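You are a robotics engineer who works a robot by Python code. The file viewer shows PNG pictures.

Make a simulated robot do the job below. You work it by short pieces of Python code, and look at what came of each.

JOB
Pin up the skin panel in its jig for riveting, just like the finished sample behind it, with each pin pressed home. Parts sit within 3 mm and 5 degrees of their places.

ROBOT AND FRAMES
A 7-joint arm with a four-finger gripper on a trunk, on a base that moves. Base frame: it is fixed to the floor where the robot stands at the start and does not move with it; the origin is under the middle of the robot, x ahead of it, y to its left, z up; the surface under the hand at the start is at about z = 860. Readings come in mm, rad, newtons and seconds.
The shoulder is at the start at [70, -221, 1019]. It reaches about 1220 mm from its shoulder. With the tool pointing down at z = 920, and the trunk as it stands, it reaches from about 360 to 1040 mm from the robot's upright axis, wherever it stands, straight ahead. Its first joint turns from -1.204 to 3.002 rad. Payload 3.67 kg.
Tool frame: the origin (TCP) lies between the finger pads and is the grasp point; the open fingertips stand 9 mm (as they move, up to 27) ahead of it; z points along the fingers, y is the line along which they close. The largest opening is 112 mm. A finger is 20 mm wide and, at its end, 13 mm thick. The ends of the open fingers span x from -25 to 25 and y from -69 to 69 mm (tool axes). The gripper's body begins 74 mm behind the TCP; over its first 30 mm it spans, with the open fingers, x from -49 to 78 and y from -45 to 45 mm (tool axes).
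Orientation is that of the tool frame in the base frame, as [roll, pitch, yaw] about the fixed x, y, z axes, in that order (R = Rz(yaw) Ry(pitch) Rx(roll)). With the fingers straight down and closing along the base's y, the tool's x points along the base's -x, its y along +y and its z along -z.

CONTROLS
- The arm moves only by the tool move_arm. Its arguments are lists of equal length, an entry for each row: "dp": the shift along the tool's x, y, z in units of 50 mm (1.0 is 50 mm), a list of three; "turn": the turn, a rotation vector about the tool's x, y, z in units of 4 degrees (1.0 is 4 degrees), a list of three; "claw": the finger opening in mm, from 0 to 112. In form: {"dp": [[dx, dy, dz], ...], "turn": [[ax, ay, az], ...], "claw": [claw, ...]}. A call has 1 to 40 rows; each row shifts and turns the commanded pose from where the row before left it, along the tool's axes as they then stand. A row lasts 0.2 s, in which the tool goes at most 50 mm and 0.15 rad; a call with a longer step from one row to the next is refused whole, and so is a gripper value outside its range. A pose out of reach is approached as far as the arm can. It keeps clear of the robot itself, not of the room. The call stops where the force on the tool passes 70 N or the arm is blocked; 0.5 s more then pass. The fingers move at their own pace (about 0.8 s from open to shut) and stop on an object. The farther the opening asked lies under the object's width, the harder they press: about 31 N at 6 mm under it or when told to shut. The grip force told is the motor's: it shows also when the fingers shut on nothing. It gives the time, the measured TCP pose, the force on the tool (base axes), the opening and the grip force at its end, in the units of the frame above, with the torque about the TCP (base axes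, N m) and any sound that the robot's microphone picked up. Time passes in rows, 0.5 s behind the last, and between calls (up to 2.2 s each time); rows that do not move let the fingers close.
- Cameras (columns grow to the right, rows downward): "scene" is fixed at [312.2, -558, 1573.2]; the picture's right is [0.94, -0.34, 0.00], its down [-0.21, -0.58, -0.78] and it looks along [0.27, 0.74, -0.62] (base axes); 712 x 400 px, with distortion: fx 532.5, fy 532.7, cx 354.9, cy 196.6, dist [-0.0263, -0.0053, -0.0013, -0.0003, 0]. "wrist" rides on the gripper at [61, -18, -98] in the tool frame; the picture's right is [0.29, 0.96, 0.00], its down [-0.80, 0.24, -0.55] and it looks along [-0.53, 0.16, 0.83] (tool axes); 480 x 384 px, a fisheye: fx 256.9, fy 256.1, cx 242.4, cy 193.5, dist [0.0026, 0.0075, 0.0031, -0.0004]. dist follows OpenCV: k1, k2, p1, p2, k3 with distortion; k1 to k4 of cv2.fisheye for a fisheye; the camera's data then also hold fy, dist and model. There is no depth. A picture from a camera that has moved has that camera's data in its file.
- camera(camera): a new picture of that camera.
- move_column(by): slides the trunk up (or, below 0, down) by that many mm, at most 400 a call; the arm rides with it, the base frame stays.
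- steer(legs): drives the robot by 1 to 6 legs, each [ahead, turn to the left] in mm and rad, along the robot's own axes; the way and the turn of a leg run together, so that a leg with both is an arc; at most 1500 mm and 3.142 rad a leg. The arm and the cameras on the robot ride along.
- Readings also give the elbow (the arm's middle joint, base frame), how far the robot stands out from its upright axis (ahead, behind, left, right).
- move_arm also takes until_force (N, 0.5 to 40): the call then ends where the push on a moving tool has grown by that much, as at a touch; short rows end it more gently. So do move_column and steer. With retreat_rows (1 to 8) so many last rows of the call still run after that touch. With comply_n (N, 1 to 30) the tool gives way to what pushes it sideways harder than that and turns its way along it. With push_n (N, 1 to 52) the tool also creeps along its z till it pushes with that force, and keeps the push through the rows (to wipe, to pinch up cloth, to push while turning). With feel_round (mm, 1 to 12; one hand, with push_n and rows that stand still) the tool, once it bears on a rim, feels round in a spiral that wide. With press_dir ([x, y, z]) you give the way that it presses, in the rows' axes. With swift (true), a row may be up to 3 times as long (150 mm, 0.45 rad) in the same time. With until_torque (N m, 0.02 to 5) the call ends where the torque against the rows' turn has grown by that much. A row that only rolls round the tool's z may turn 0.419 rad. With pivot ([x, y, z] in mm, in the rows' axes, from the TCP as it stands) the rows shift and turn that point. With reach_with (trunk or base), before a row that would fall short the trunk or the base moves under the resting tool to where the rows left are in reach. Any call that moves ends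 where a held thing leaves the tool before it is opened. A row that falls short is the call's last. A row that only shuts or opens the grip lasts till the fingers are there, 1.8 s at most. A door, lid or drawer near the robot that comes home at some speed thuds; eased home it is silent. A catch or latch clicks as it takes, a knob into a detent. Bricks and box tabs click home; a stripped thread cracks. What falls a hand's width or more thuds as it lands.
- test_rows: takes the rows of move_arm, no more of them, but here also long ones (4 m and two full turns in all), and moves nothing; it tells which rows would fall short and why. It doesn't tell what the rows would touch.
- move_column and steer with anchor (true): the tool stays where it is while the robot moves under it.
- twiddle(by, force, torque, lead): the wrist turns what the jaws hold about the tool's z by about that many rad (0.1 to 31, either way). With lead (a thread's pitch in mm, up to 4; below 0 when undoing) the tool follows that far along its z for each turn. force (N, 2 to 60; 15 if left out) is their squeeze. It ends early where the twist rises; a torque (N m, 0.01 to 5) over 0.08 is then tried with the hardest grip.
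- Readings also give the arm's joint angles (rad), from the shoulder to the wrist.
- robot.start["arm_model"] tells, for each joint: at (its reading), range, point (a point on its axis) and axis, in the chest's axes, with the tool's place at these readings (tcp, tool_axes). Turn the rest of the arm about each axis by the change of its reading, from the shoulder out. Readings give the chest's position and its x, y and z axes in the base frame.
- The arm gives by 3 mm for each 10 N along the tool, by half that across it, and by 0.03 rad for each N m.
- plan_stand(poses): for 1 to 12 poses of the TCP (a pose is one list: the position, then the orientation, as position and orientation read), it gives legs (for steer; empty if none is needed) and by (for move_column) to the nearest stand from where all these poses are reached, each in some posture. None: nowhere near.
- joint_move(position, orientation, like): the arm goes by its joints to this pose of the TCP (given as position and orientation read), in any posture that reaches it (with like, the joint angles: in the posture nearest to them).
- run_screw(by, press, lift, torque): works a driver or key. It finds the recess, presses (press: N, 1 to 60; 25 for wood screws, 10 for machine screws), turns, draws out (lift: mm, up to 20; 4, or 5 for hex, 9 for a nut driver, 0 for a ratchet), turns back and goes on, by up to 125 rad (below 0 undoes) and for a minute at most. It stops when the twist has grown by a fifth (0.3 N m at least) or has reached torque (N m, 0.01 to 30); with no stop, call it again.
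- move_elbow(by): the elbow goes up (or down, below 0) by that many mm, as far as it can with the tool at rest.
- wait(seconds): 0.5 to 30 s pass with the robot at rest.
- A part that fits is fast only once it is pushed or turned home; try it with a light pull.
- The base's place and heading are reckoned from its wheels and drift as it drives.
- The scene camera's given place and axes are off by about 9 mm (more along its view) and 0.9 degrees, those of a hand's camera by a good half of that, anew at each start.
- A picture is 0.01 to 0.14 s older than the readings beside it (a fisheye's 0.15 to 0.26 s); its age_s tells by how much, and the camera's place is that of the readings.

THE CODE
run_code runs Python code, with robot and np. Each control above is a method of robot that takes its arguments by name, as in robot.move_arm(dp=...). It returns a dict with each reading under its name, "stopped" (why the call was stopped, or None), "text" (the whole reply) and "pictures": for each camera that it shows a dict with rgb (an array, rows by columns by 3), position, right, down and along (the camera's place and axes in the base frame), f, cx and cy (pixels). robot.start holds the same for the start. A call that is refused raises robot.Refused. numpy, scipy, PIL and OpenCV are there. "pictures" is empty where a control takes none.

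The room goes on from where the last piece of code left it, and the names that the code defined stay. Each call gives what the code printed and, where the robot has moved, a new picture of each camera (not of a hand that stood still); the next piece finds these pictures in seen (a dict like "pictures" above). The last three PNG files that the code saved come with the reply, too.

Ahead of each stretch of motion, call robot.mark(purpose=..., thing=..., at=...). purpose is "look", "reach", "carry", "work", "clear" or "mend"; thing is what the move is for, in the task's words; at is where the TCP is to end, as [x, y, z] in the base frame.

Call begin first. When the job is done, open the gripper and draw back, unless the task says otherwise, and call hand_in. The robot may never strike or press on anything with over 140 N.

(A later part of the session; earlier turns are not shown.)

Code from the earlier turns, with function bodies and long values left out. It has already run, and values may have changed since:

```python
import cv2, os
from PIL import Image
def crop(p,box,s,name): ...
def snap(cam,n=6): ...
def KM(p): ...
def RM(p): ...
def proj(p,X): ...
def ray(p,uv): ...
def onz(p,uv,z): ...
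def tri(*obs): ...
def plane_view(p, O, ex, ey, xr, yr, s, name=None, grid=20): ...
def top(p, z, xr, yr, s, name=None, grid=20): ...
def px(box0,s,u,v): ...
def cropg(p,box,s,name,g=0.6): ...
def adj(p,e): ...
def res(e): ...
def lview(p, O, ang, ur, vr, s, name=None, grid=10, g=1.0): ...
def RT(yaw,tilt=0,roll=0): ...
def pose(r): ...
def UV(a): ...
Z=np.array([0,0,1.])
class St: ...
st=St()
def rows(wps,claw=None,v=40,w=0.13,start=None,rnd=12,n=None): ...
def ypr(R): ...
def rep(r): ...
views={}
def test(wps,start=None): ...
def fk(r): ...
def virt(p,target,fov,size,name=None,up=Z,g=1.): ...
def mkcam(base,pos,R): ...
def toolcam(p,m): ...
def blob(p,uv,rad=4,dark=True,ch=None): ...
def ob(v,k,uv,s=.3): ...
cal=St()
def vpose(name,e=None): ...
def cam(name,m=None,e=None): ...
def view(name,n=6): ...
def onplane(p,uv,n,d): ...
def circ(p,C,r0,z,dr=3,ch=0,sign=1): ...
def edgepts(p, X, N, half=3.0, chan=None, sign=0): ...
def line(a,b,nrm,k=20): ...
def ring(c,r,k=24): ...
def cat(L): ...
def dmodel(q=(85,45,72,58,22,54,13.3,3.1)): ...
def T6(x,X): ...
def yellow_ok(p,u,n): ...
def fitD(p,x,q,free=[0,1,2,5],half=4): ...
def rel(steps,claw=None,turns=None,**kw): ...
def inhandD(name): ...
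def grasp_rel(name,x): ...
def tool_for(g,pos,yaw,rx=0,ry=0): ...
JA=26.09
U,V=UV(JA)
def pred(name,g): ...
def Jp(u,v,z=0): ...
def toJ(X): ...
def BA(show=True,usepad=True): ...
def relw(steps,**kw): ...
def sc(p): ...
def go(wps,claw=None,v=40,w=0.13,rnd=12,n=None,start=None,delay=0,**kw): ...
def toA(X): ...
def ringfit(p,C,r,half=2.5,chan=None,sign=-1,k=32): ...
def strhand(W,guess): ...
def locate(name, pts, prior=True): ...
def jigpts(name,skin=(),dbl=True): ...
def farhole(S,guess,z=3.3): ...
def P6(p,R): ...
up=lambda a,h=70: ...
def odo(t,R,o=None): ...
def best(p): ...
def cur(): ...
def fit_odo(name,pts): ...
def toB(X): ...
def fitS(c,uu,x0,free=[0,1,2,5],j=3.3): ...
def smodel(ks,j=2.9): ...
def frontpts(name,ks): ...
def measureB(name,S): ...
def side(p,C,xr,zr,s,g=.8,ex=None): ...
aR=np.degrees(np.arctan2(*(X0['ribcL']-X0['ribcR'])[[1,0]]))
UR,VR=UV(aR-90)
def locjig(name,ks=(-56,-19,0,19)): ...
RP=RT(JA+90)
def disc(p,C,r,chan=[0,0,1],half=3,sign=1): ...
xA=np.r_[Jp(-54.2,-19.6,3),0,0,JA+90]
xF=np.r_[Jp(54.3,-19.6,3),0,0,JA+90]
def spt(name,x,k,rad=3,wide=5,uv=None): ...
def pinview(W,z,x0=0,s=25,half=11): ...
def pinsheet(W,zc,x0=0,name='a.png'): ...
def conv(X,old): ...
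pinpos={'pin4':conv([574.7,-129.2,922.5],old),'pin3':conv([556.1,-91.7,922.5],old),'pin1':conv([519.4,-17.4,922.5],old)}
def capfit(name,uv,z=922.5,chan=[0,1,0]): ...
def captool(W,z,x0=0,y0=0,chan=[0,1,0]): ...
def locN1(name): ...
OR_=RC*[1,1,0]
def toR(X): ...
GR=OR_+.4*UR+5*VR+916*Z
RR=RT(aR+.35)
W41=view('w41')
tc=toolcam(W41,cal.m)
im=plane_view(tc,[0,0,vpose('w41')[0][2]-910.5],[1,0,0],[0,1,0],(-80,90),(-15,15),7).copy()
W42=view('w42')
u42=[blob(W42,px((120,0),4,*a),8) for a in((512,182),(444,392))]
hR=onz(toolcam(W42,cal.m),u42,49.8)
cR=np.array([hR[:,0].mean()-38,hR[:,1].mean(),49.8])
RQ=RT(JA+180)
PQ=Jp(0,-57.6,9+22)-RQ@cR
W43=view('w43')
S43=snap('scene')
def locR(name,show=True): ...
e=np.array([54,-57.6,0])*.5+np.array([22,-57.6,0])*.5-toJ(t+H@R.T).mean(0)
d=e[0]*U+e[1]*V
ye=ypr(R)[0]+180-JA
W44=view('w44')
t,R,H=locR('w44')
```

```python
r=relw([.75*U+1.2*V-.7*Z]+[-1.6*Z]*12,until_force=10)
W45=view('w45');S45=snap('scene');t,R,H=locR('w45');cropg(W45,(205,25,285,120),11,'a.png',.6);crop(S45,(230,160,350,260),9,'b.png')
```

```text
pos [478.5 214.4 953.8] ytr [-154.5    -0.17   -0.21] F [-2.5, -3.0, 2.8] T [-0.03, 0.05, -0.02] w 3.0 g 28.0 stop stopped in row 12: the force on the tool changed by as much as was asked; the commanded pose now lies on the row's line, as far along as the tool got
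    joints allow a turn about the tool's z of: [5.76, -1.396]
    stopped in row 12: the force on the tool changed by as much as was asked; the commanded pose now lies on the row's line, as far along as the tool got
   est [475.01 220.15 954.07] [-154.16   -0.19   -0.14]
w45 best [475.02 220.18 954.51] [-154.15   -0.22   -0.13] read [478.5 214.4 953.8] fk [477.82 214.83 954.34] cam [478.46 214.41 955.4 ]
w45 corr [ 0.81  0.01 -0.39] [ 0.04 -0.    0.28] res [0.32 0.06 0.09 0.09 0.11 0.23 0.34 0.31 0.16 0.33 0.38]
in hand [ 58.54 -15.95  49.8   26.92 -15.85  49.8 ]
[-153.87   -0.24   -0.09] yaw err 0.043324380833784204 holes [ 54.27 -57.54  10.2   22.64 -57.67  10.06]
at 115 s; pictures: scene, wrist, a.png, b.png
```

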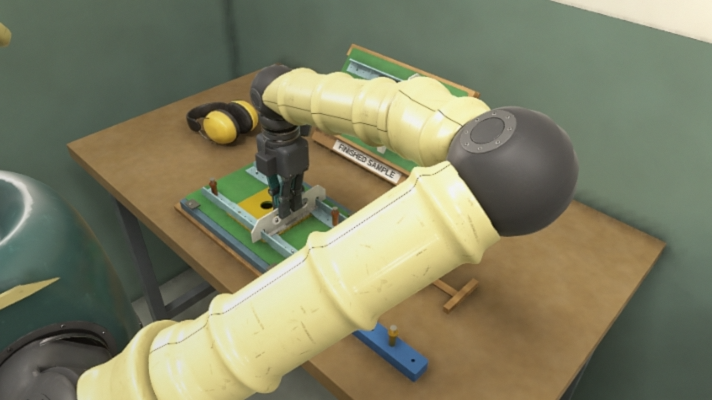

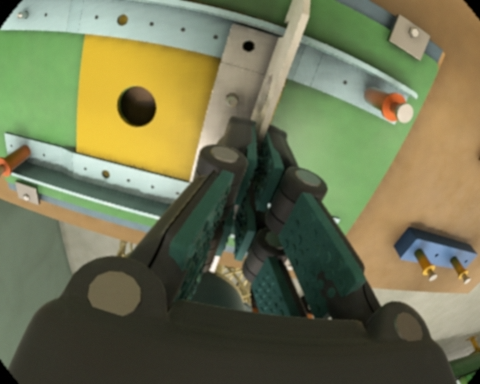

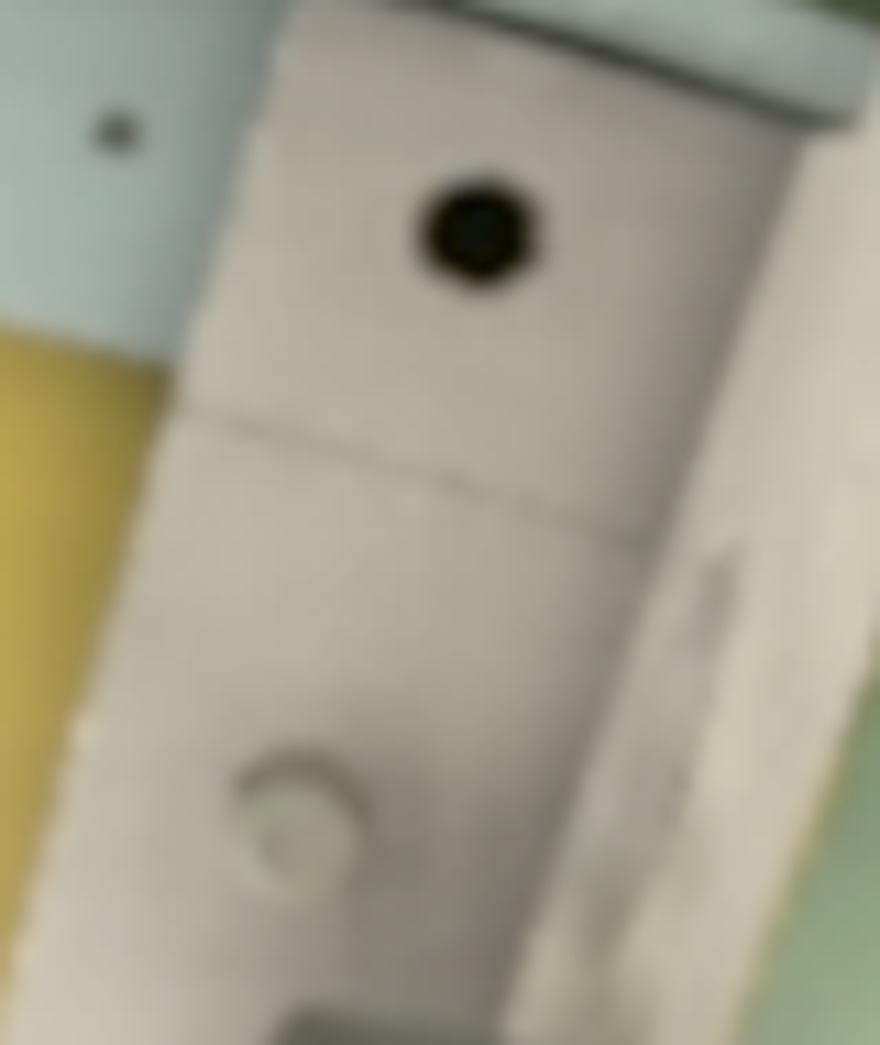

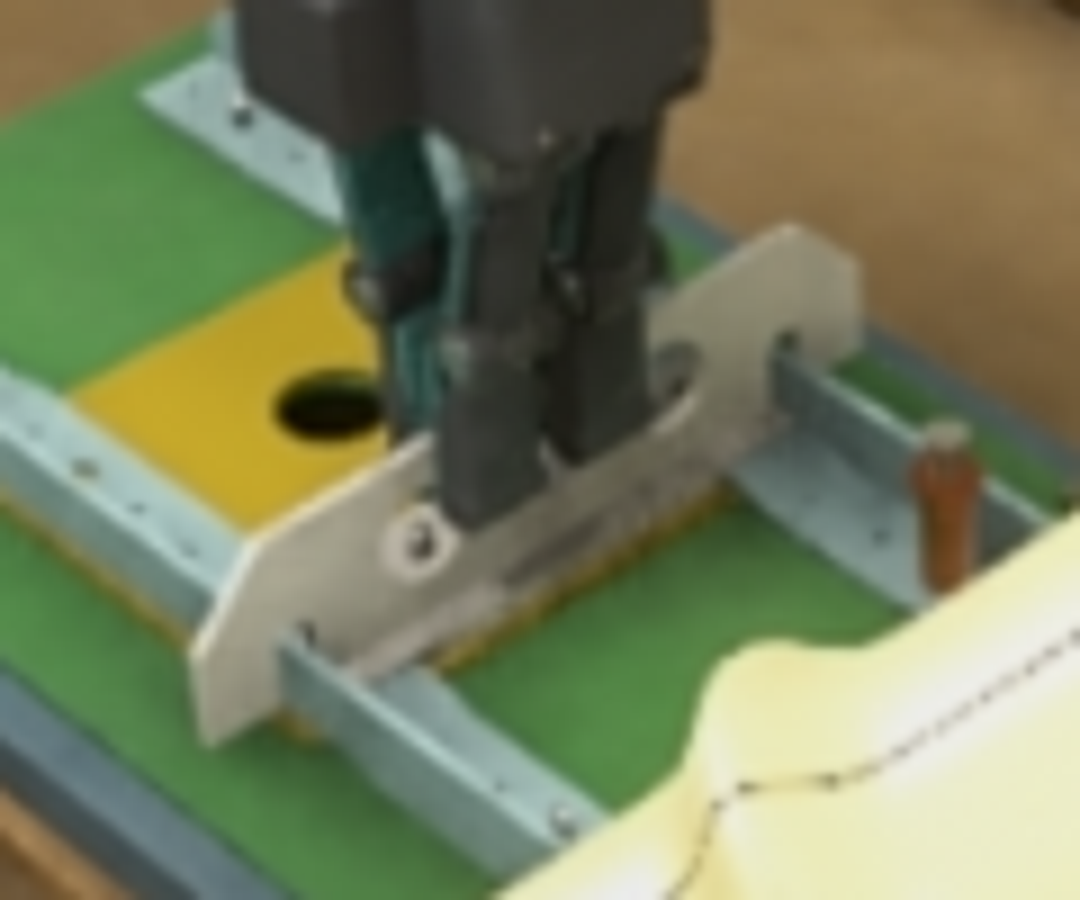

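```python
r=relw([-.6*U-.3*V-.6*Z,-1*Z,0*Z]);print(toJ(st.cmd[0]))
robot.mark(purpose='clear',thing='rib',at=(st.cmd[0]+40*Z).tolist())
r=rel([[0,0,0]],claw=26)
t,R=st.cmd
XP=16.
GP=np.r_[pinpos['pin1'][:2],929]+XP*V
robot.mark(purpose='reach',thing='first brass pin',at=GP.tolist())
r=go([(t+45*Z,R),(Jp(-45,-215,98),RT(140)),(GP+38*Z,RP)],v=35,rnd=8)
W46=view('w46');S46=snap('scene');crop(W46,(160,40,340,260),5,'a.png');crop(S46,(160,130,400,310),5,'b.png')
```

```text
pos [478.5 214.3 953.8] ytr [-154.5    -0.17   -0.09] F [-1.6, -0.2, 2.1] T [0.07, -0.14, 0.02] w 3.0 g 27.8 stop None
    joints allow a turn about the tool's z of: [5.934, -1.396]
   est [475.03 220.33 954.14] [-154.16   -0.19   -0.06]
[ -5.13 -72.98  59.79]
pos [477.5 214.8 951.8] ytr [-154.5    -0.17   -0.09] F [-0.3, 0.0, 0.0] T [0.01, -0.03, -0.03] w 26.2 g 0.0 stop None
    mean force: [-0.01, -0.3, 1.6]
    joints allow a turn about the tool's z of: [5.934, -1.396]
   est [474.55 220.9  951.84] [-154.1    -0.18   -0.06]
pos [512.   -9.7 967.9] ytr [115.89  -0.11  -0.03] F [-0.5, 0.1, -0.4] T [-0.01, 0.01, 0.03] w 26.2 g 0.2 stop None
    joints allow a turn about the tool's z of: [3.84, -2.618]
   rows 16 est [510.14  -4.19 967.59] [116.15  -0.13  -0.06] minus aim [-0.25  0.24  0.59] [-0.15  0.    0.06] elbow [469.1, -477.4, 1299.6] q [2.606, 0.909, 0.846, 2.386, -1.042, -1.302, -0.469]
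w46 best [510.47  -4.32 967.89] [116.16  -0.13  -0.07] read [512.   -9.7 967.9] fk [511.78 -10.17 967.29] cam [512.59 -10.62 968.48]
at 120 s; pictures: scene, wrist, a.png, b.png
```

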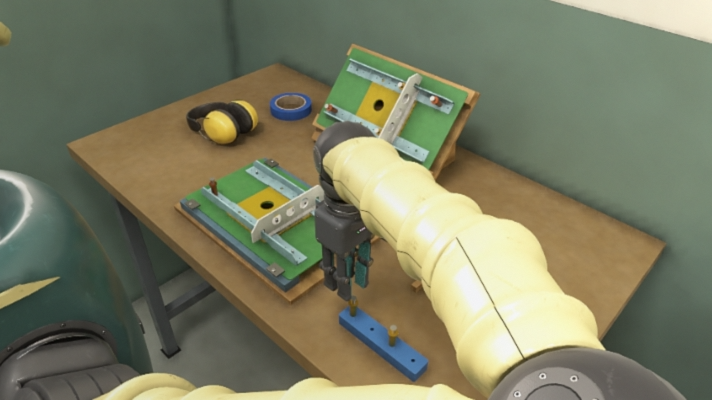

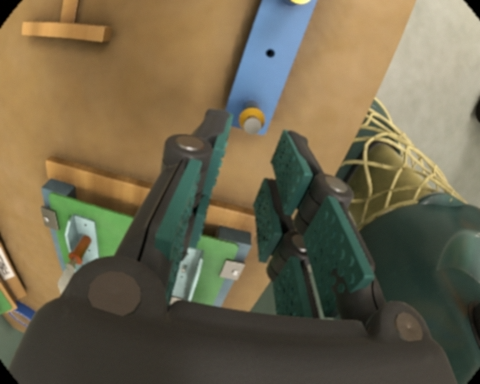

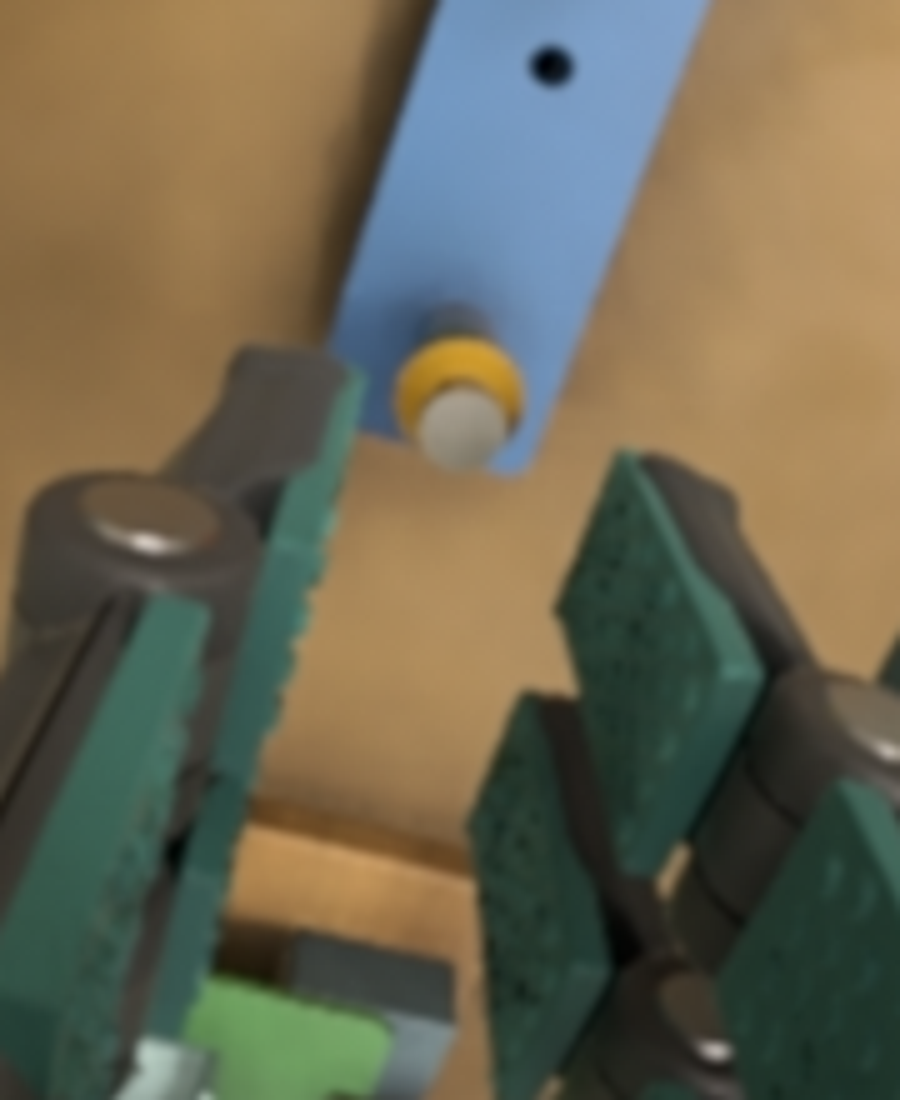

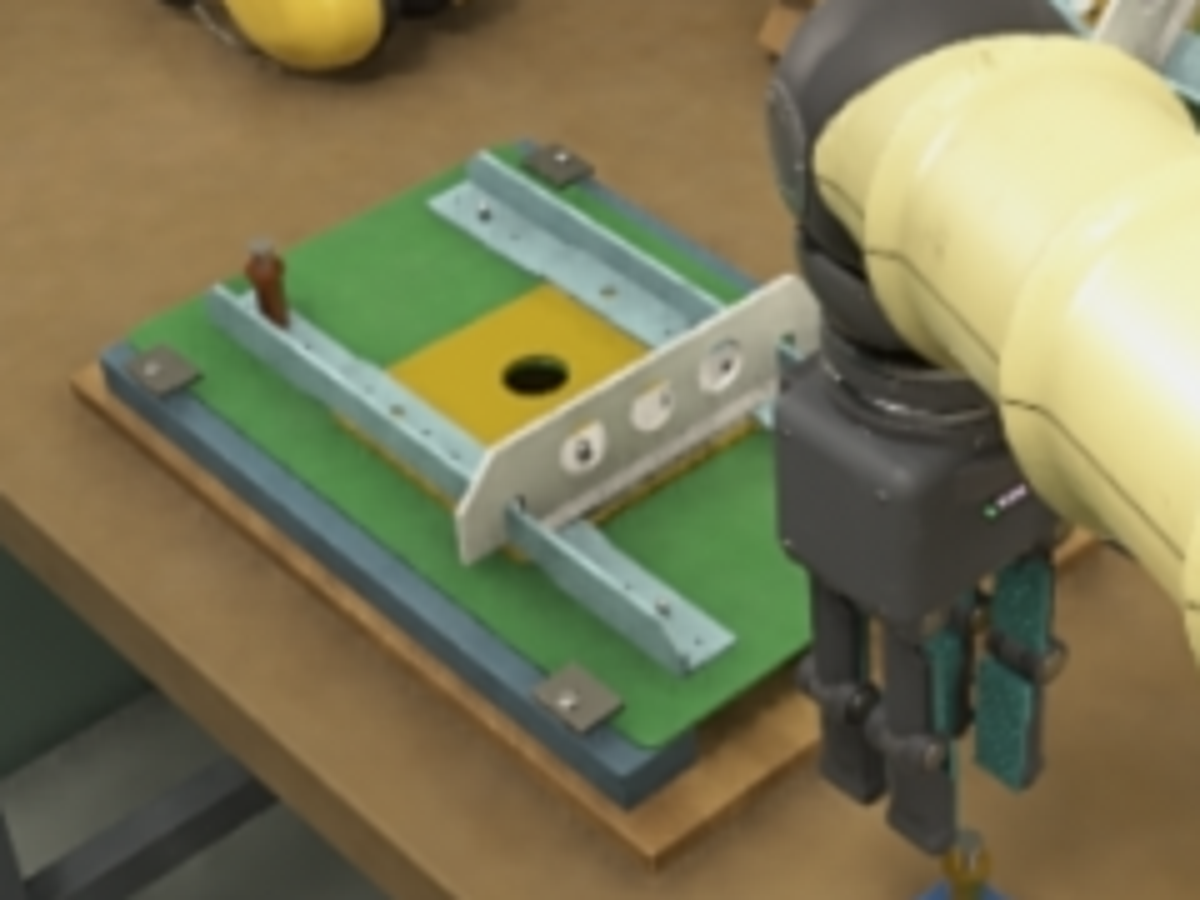

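```python
t,R=vpose('w46');tc=toolcam(W46,cal.m)
C,rr,e=disc(tc,onz(tc,px((160,40),5,461,398),t[2]-911.3),8.2,[1,0,-1],2);print(C,rr,e)
d=np.array([C[0]-XP,C[1],t[2]-929.3])
r=rel([d*[.5,.5,.15],d*[.5,.5,.35],d*[0,0,.35],d*[0,0,.15]])
W47=view('w47');t,R=vpose('w47')
C,rr,e=disc(tc.__class__(tc,rgb=W47['rgb']),[XP,0,t[2]-911.3],8.2,[1,0,-1],5);print(C,rr,e)
Image.fromarray(pinsheet(W47,t[2]-922.5,XP)).save('a.png')
```

```text
[15.73 -0.14 56.59] 7.948870244015495 0.07066029350944647
pos [513.1 -10.4 927.1] ytr [115.89   0.    -0.09] F [0.5, -0.2, 0.5] T [-0.01, 0.0, 0.02] w 26.2 g 0.0 stop None
    joints allow a turn about the tool's z of: [4.014, -2.618]
   est [511.01  -4.26 927.56] [116.21  -0.03  -0.15]
w47 best [511.34  -4.03 927.55] [116.22  -0.02  -0.11] read [513.1 -10.4 927.1] fk [512.42  -9.62 928.02] cam [513.49  -9.62 927.52]
[16.98 -1.12 16.25] 7.578437532314234 0.1799038970213009
at 121 s; pictures: scene, wrist, a.png
```

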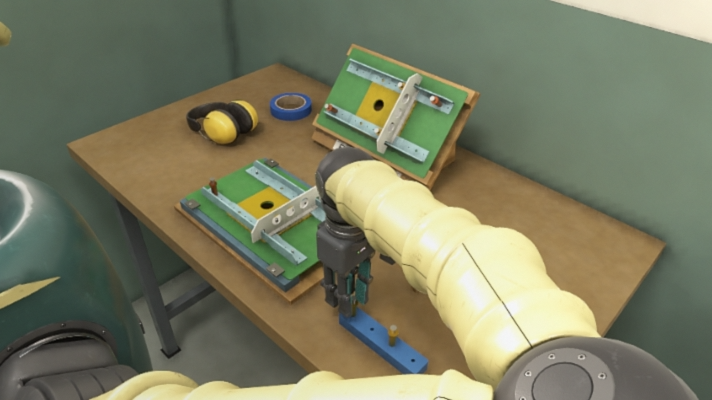

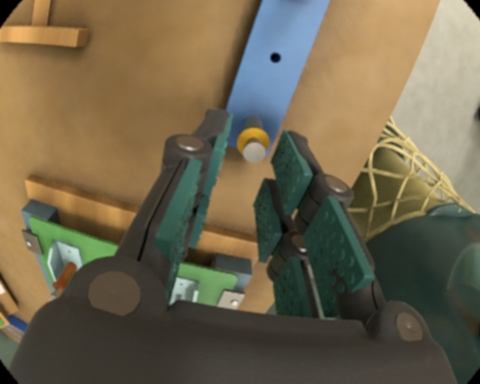

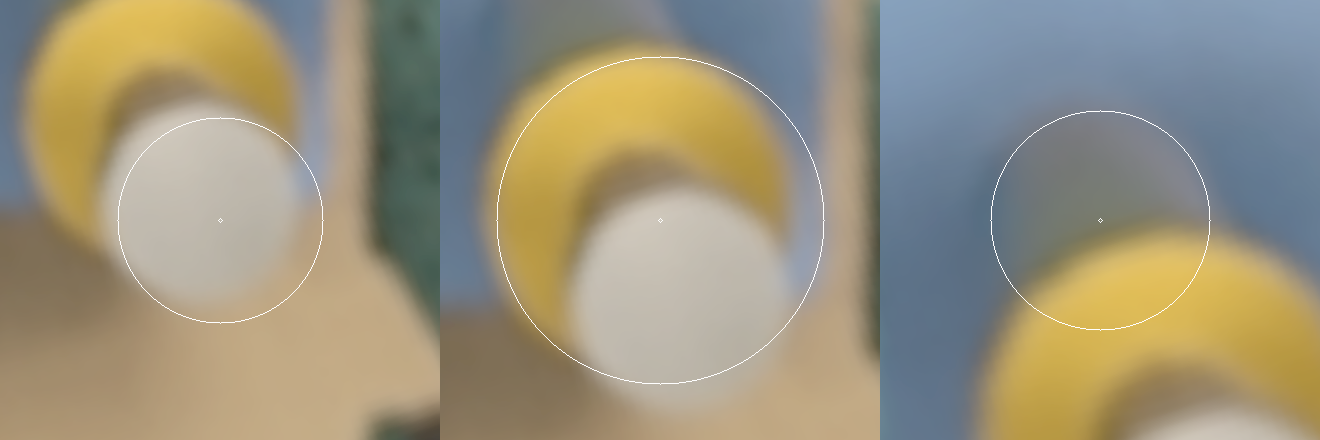

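```python
r=rel([[0,-.5,0],[0,0,0]],claw=[26,0]);W48=view('w48')
t,R=st.cmd
N2=Jp(-53.9,-57.6,9);PN=N2+16.9*V
robot.mark(purpose='carry',thing='first brass pin',at=(PN+46*Z).tolist())
if 12<r['width']<18:
    r=go([(t+98*Z,RP),(PN+122*Z,RP),(PN+76*Z,RP)],v=30,rnd=8,start=(t,RT(116.15,0,-.05)))
W49=view('w49');S49=snap('scene',10);crop(W49,(0,0,480,384),3,'a.png')
Image.fromarray(np.vstack([pinsheet(W,5.05,XP) for W in(W47,W48,W49)])).save('c.png')
```

```text
pos [513.3 -10.9 928.7] ytr [115.89  -0.    -0.03] F [-0.5, -0.5, 1.6] T [-0.06, 0.0, 0.01] w 15.6 g 30.8 stop None
    joints allow a turn about the tool's z of: [4.014, -2.618]
   est [511.73  -4.75 929.09] [116.16   0.05  -0.04]
w48 best [511.58  -4.92 929.38] [116.13   0.05  -0.04] read [513.3 -10.9 928.7] fk [513.66 -10.12 929.48] cam [512.72 -11.28 929.97]
pos [420.5 222.2 978.5] ytr [115.66   0.06  -0.09] F [-0.2, -0.4, -0.9] T [-0.03, 0.04, 0.02] w 15.6 g 31.3 stop None
    joints allow a turn about the tool's z of: [3.84, -3.142]
   rows 16 est [416.82 226.99 979.  ] [116.08   0.03  -0.12] minus aim [-0.21 -0.88 -0.35] [-0.02  0.12 -0.01] elbow [487.3, -209.5, 1408.8] q [2.506, 0.351, 1.066, 2.199, -0.838, -1.07, -0.229]
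w49 best [416.83 227.01 979.58] [116.08   0.    -0.13] read [420.5 222.2 978.5] fk [419.53 221.44 979.49] cam [419.76 221.61 980.75]
at 126 s; pictures: scene, wrist, a.png, c.png
```

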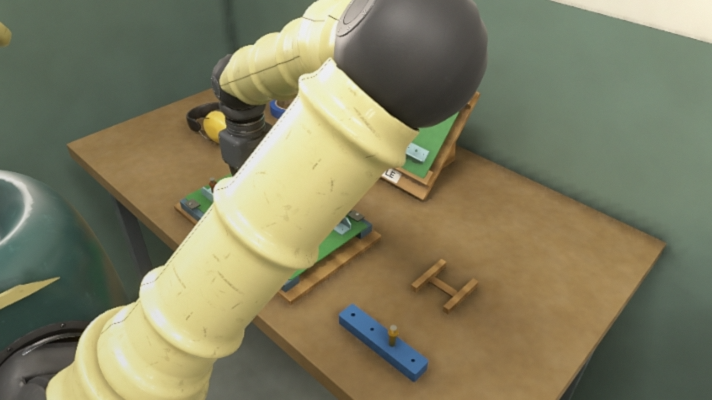

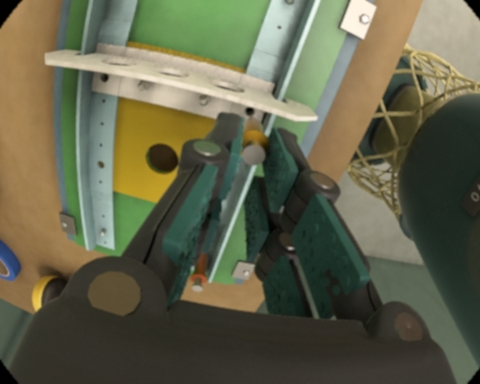

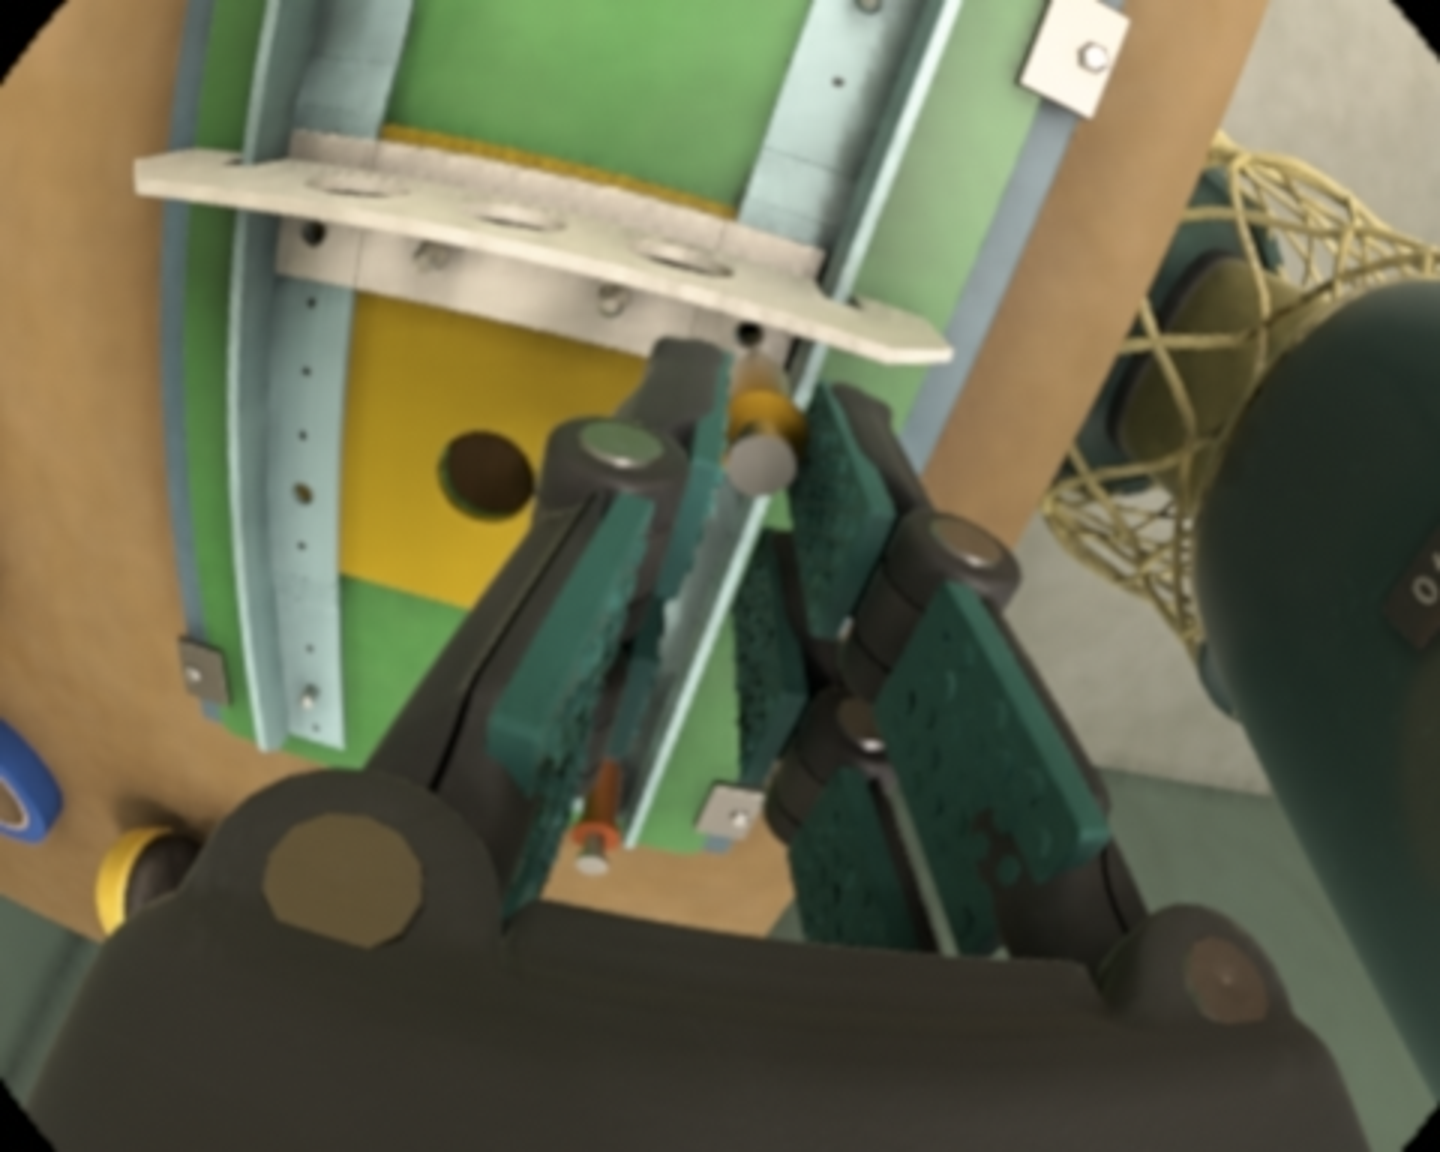

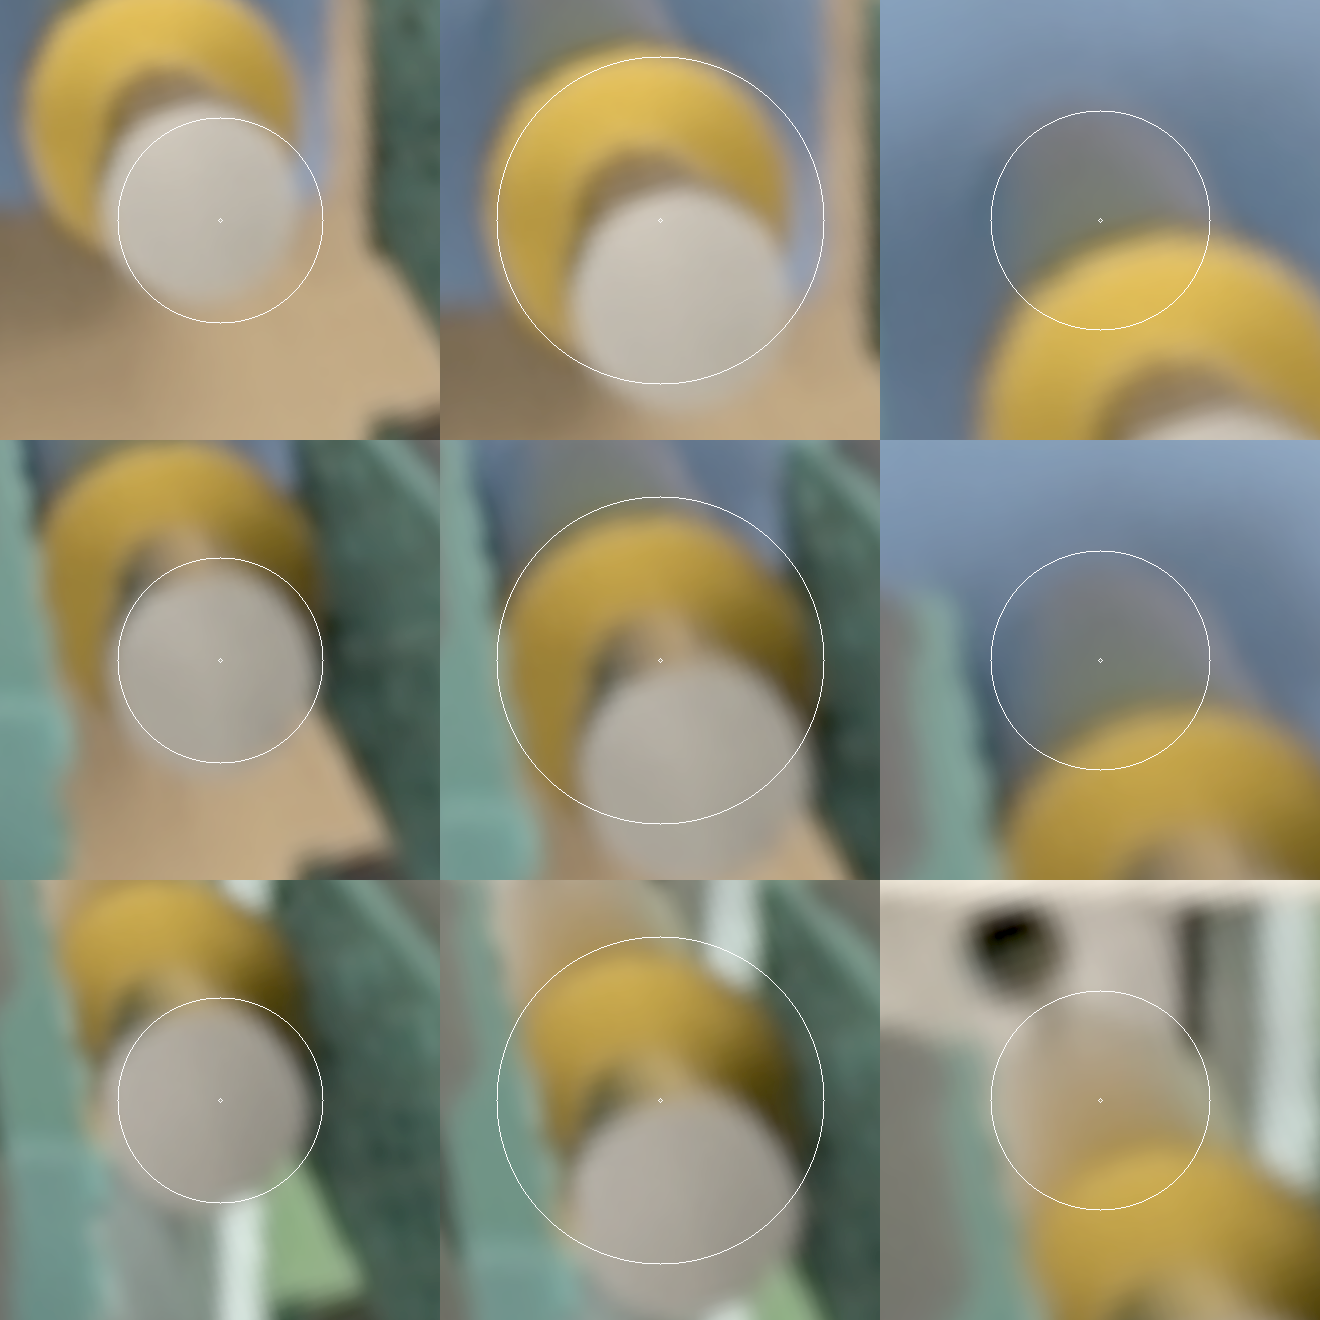

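```python
W50=view('w50');print(np.abs(W50['rgb'].astype(float)-W49['rgb']).mean())
def locN2(name):
    pts=[spt(name,xA,-100)]+[spt(name,xF,k,wide=4) for k in(56,19,0,-19)]
    t,R=locate(name,pts);print(toJ(t),ypr(R));return t,R
locN2('w49');t,R=locN2('w50')
c=cam('w50')
for u in(-53.9,54.2): C,rr,e=ringfit(c,Jp(u,-57.6,9),3,2.5,[1,0,0]);print('hole',toJ(C),rr,e,'tool',R.T@(C-t))
tc=toolcam(W50,cal.m)
print(disc(tc,[15.5,-.7,6.9],5.15,[0,0,1],3))
L=[]
for z,rr in((47.4,4.6),(63,1.5)):
    im=plane_view(tc,[14.8,-.3,z],[0,1,0],[-1,0,0],(-10,10),(-10,10),30);im=np.clip((im.astype(float)-60)*2,0,255).astype(np.uint8);cv2.circle(im,(300,300),int(rr*30),(255,255,255),1);L.append(im)
Image.fromarray(np.hstack(L)).save('a.png')
```

```text
w50 best [416.83 227.01 979.58] [116.08   0.    -0.13] read [420.5 222.2 978.5] fk [419.53 221.44 979.49] cam [419.76 221.61 980.75]
1.6723307291666667
w49 corr [ 0.18 -0.71 -0.22] [-0.01 -0.    0.12] res [0.87 0.45 0.23 0.12 0.06]
[-54.61 -42.1   85.01] [116.21  -0.01  -0.13]
w50 corr [ 0.17 -0.71 -0.22] [-0.01 -0.    0.12] res [0.87 0.43 0.24 0.11 0.06]
[-54.62 -42.09  85.01] [116.21  -0.01  -0.13]
hole [-53.76 -57.78   9.  ] 2.9572874037478853 0.16988553429371903 tool [15.68 -1.   76.  ]
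hole [ 54.17 -57.65   9.  ] 3.2388118561244137 0.11391473765214251 tool [  15.77 -108.93   75.76]
(array([14.77, -0.43,  6.9 ]), np.float64(5.165360011193952), np.float64(0.19338808241816535))
at 126 s; pictures: a.png
```

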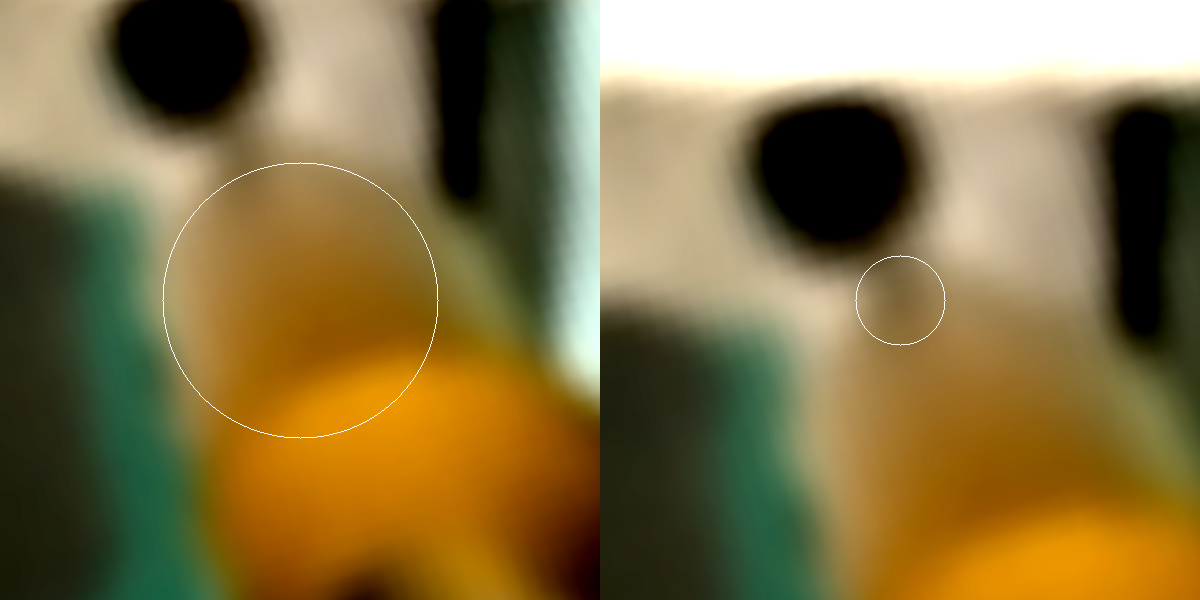

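```python
r=rel([[.6,-.7,2],[0,0,3.5],[0,0,3],[0,0,0]])
W51=view('w51');t,R=locN2('w51');N2=Jp(-53.76,-57.75,9);h=R.T@(N2-t);print('hole in tool',h)
cropg(W51,(225,95,285,170),13,'a.png',1.)
```

```text
pos [421.1 222.1 970.5] ytr [115.66   0.06  -0.09] F [0.3, -0.2, -1.1] T [0.02, -0.03, -0.02] w 15.6 g 30.8 stop None
    joints allow a turn about the tool's z of: [4.014, -3.142]
   est [417.1  227.39 971.31] [116.08   0.08  -0.08]
w51 best [417.47 227.44 971.45] [116.07   0.08  -0.06] read [421.1 222.1 970.5] fk [419.49 222.33 972.13] cam [421.11 222.09 971.71]
w51 corr [ 0.09 -0.35 -0.54] [-0.01 -0.    0.14] res [0.75 0.47 0.2  0.16 0.1 ]
[-53.78 -41.63  76.55] [116.21   0.07  -0.07]
hole in tool [16.21 -0.06 67.53]
at 127 s; pictures: scene, wrist, a.png
```

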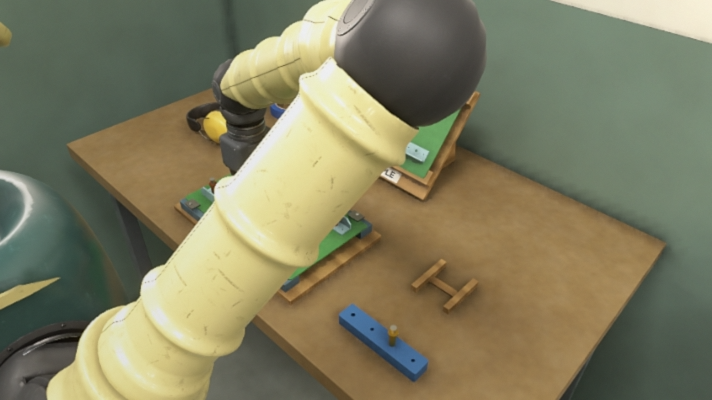

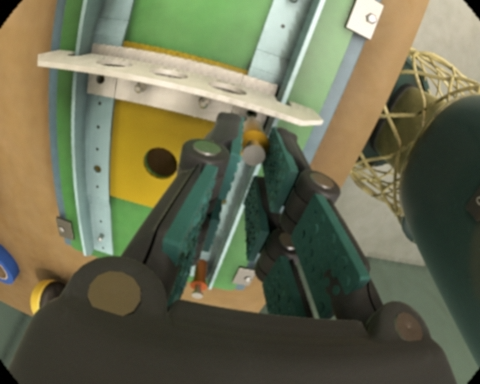

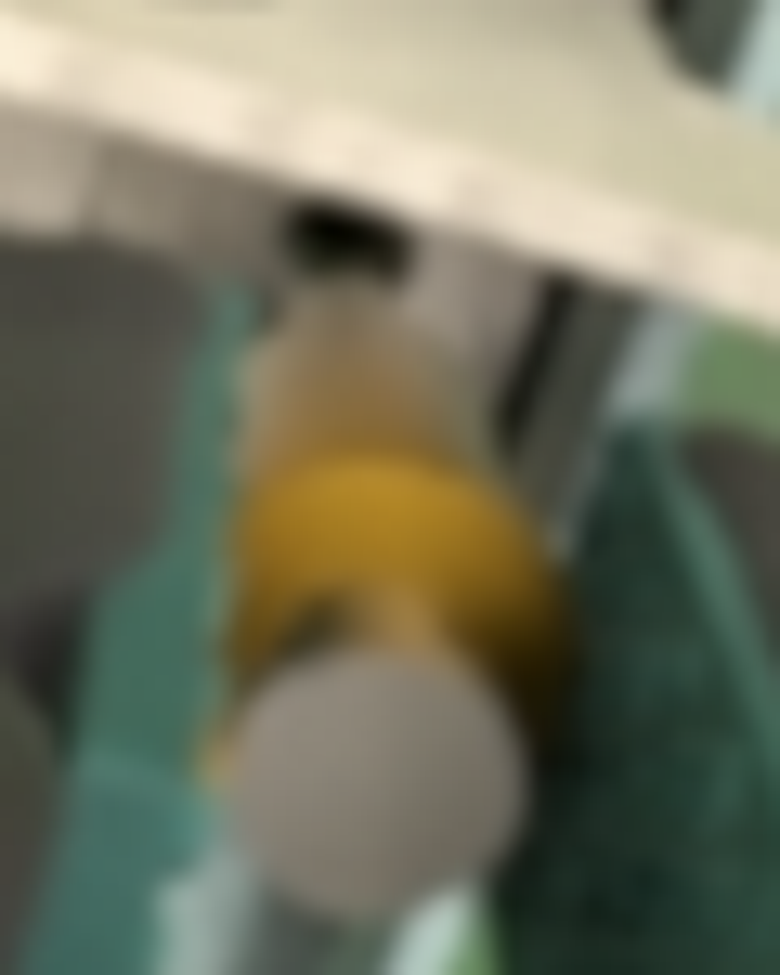

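```python
r=rel([[.9,.1,.6]]+[[0,0,1.6]]*11,until_force=6)
W52=view('w52');t,R=locN2('w52');h=R.T@(N2-t);print('hole in tool',h)
print(disc(toolcam(W52,cal.m),[14.8,-.4,6.9],5.15,[0,0,1],3))
Image.fromarray(np.vstack([pinsheet(W,6.9,14.8) for W in(W51,W52)])).save('c.png')
```

```text
pos [421.7 221.1 956.7] ytr [115.66   0.06  -0.09] F [-0.3, -0.1, -0.3] T [0.01, -0.03, -0.01] w 15.6 g 30.9 stop stopped in row 12: the force on the tool changed by as much as was asked; the commanded pose now lies on the row's line, as far along as the tool got
    joints allow a turn about the tool's z of: [4.014, -3.142]
    stopped in row 12: the force on the tool changed by as much as was asked; the commanded pose now lies on the row's line, as far along as the tool got
   est [417.59 226.2  956.95] [116.13   0.    -0.08]
w52 best [417.83 226.44 957.08] [116.12   0.03  -0.07] read [421.7 221.1 956.7] fk [419.86 220.94 957.19] cam [421.2  221.47 957.36]
w52 corr [ 0.6  -0.06 -0.71] [-0.01 -0.    0.16] res [0.77 0.32 0.22 0.2  0.08]
[-53.31 -42.65  62.02] [116.28   0.03  -0.07]
hole in tool [15.12  0.44 53.01]
(array([14.38, -0.44,  6.9 ]), np.float64(5.136174254125846), np.float64(0.19684047128262466))
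at 129 s; pictures: scene, wrist, c.png
```

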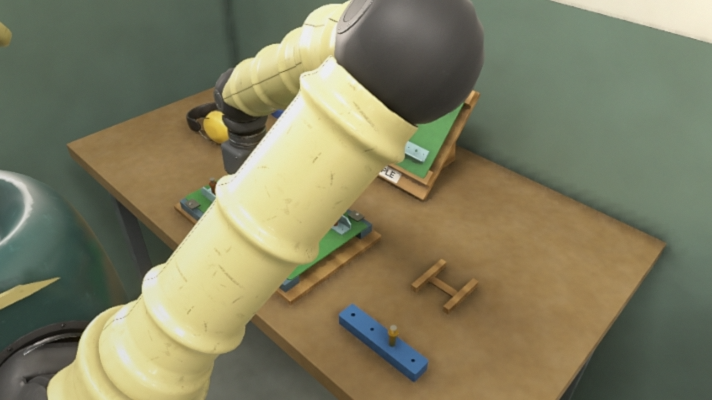

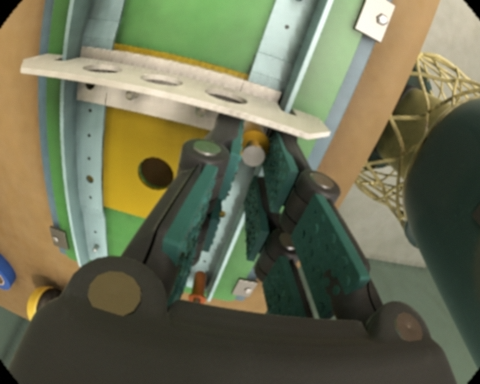

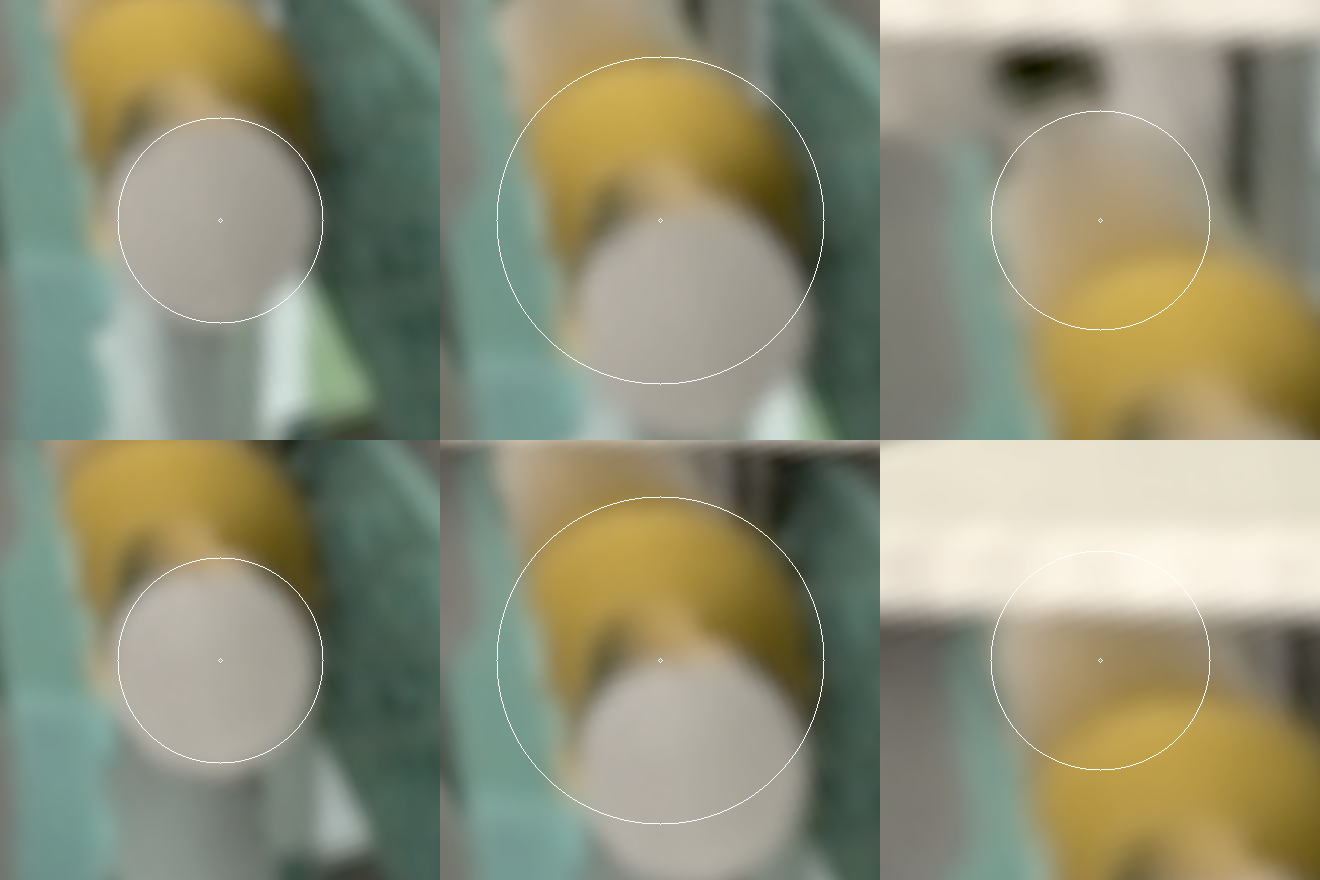

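```python
robot.mark(purpose='work',thing='first brass pin',at=(st.cmd[0]-6*Z).tolist())
r=rel([[.3,.4,.5]]+[[0,0,1.5]]*8,until_force=22);print(toJ(st.cmd[0]))
if 'snap' in r['text']:
    r=relw([3*Z,3*Z,2.5*Z,0*Z,0*Z]);print(toJ(st.cmd[0]))
W53=view('w53');t,R=locN2('w53');print(disc(toolcam(W53,cal.m),[14.8,-.4,6.9],5.15,[0,0,1],3),R.T@(N2-t))
```

```text
pos [419.5 221.5 949.4] ytr [115.77  -0.34  -0.02] F [-1.2, 0.0, 14.2] T [-0.21, -0.11, -0.02] w 15.6 g 30.4 stop None
    joints allow a turn about the tool's z of: [4.014, -3.142]
    heard: snap
   est [416.73 226.43 950.43] [116.1   -0.29   0.04]
[-54.8  -41.85  56.08]
pos [419.9 221.1 949.6] ytr [115.77   0.34  -0.15] F [-1.2, -0.9, -9.2] T [0.12, 0.06, 0.04] w 15.6 g 30.9 stop None
    mean force: [-0.86, 0.54, -8.24]
    joints allow a turn about the tool's z of: [4.014, -3.142]
   est [416.62 225.76 949.92] [116.13   0.26  -0.18]
[-55.2  -42.41  55.57]
w53 best [416.86 225.97 950.28] [116.11   0.24  -0.14] read [419.9 221.1 949.6] fk [419.72 220.09 950.25] cam [420.24 220.93 951.  ]
w53 corr [ 1.1  -0.51 -0.46] [-0.01 -0.01  0.14] res [0.83 0.28 0.14 0.25 0.11]
[-54.13 -43.27  55.47] [116.25   0.23  -0.14]
(array([14.17, -0.09,  6.9 ]), np.float64(5.203637736595188), np.float64(0.1326603959340933)) [14.67 -0.44 46.41]
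at 133 s; pictures: scene, wrist
```

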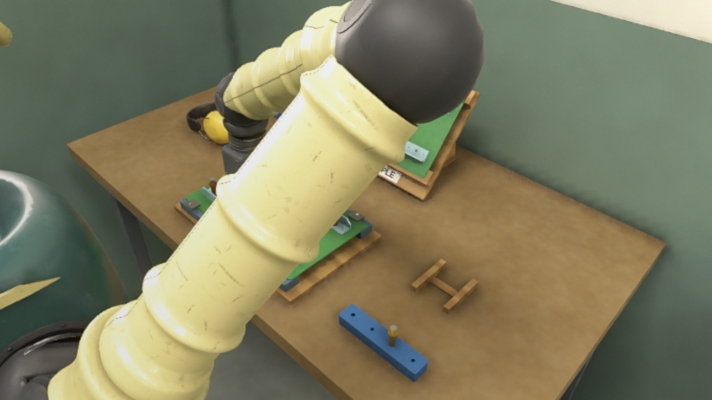

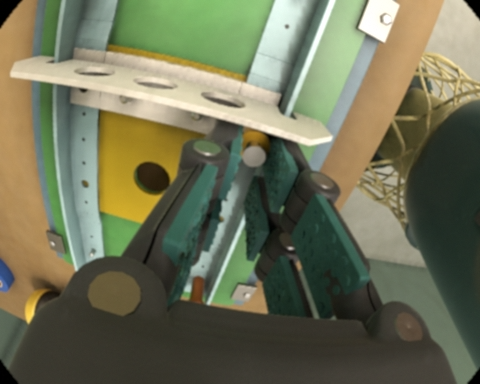

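```python
robot.mark(purpose='clear',thing='first brass pin',at=(st.cmd[0]+55*Z).tolist())
r=rel([[0,0,0]],claw=26)
t,R=st.cmd
GP=np.r_[pinpos['pin3'][:2],929]+XP*V
robot.mark(purpose='reach',thing='second brass pin',at=GP.tolist())
r=go([(t+62*Z,RP),(GP+38*Z,RP)],v=30,rnd=6,start=(t,RT(116.12,0,-.05)))
W54=view('w54');t,R=vpose('w54');tc=toolcam(W54,cal.m)
C=R.T@(np.r_[pinpos['pin3'][:2],911.3]-t);print(C)
C,rr,e=disc(tc,C,8.0,[1,0,-1],5);print(C,rr,e)
crop(W54,(160,40,340,260),4,'a.png')
```

```text
pos [419.6 221.2 949.7] ytr [115.66   0.34  -0.15] F [-1.0, 0.5, -0.5] T [-0.04, -0.05, 0.02] w 26.5 g 0.0 stop None
    mean force: [-0.42, -0.28, -0.36]
    joints allow a turn about the tool's z of: [4.014, -3.142]
   est [416.58 226.1  950.45] [116.06   0.31  -0.18]
pos [549.5 -85.6 969.4] ytr [115.77   0.11   0.21] F [0.7, 0.2, -0.1] T [0.0, -0.03, 0.01] w 26.5 g 0.0 stop None
    joints allow a turn about the tool's z of: [3.665, -2.443]
   rows 16 est [548.17 -79.99 969.61] [116.07   0.14   0.2 ] minus aim [ 1.45 -1.08  2.61] [ 0.21 -0.12 -0.02] elbow [435.5, -552.0, 1245.8] q [2.716, 1.089, 0.719, 2.363, -1.096, -1.421, -0.621]
w54 best [548.16 -79.76 969.66] [116.05   0.12   0.22] read [549.5 -85.6 969.4] fk [549.4  -86.34 969.82] cam [549.13 -85.54 969.75]
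[14.73  1.14 58.32]
[16.85  0.29 58.32] 8.077480776540124 0.1972975134225025
at 137 s; pictures: scene, wrist, a.png
```

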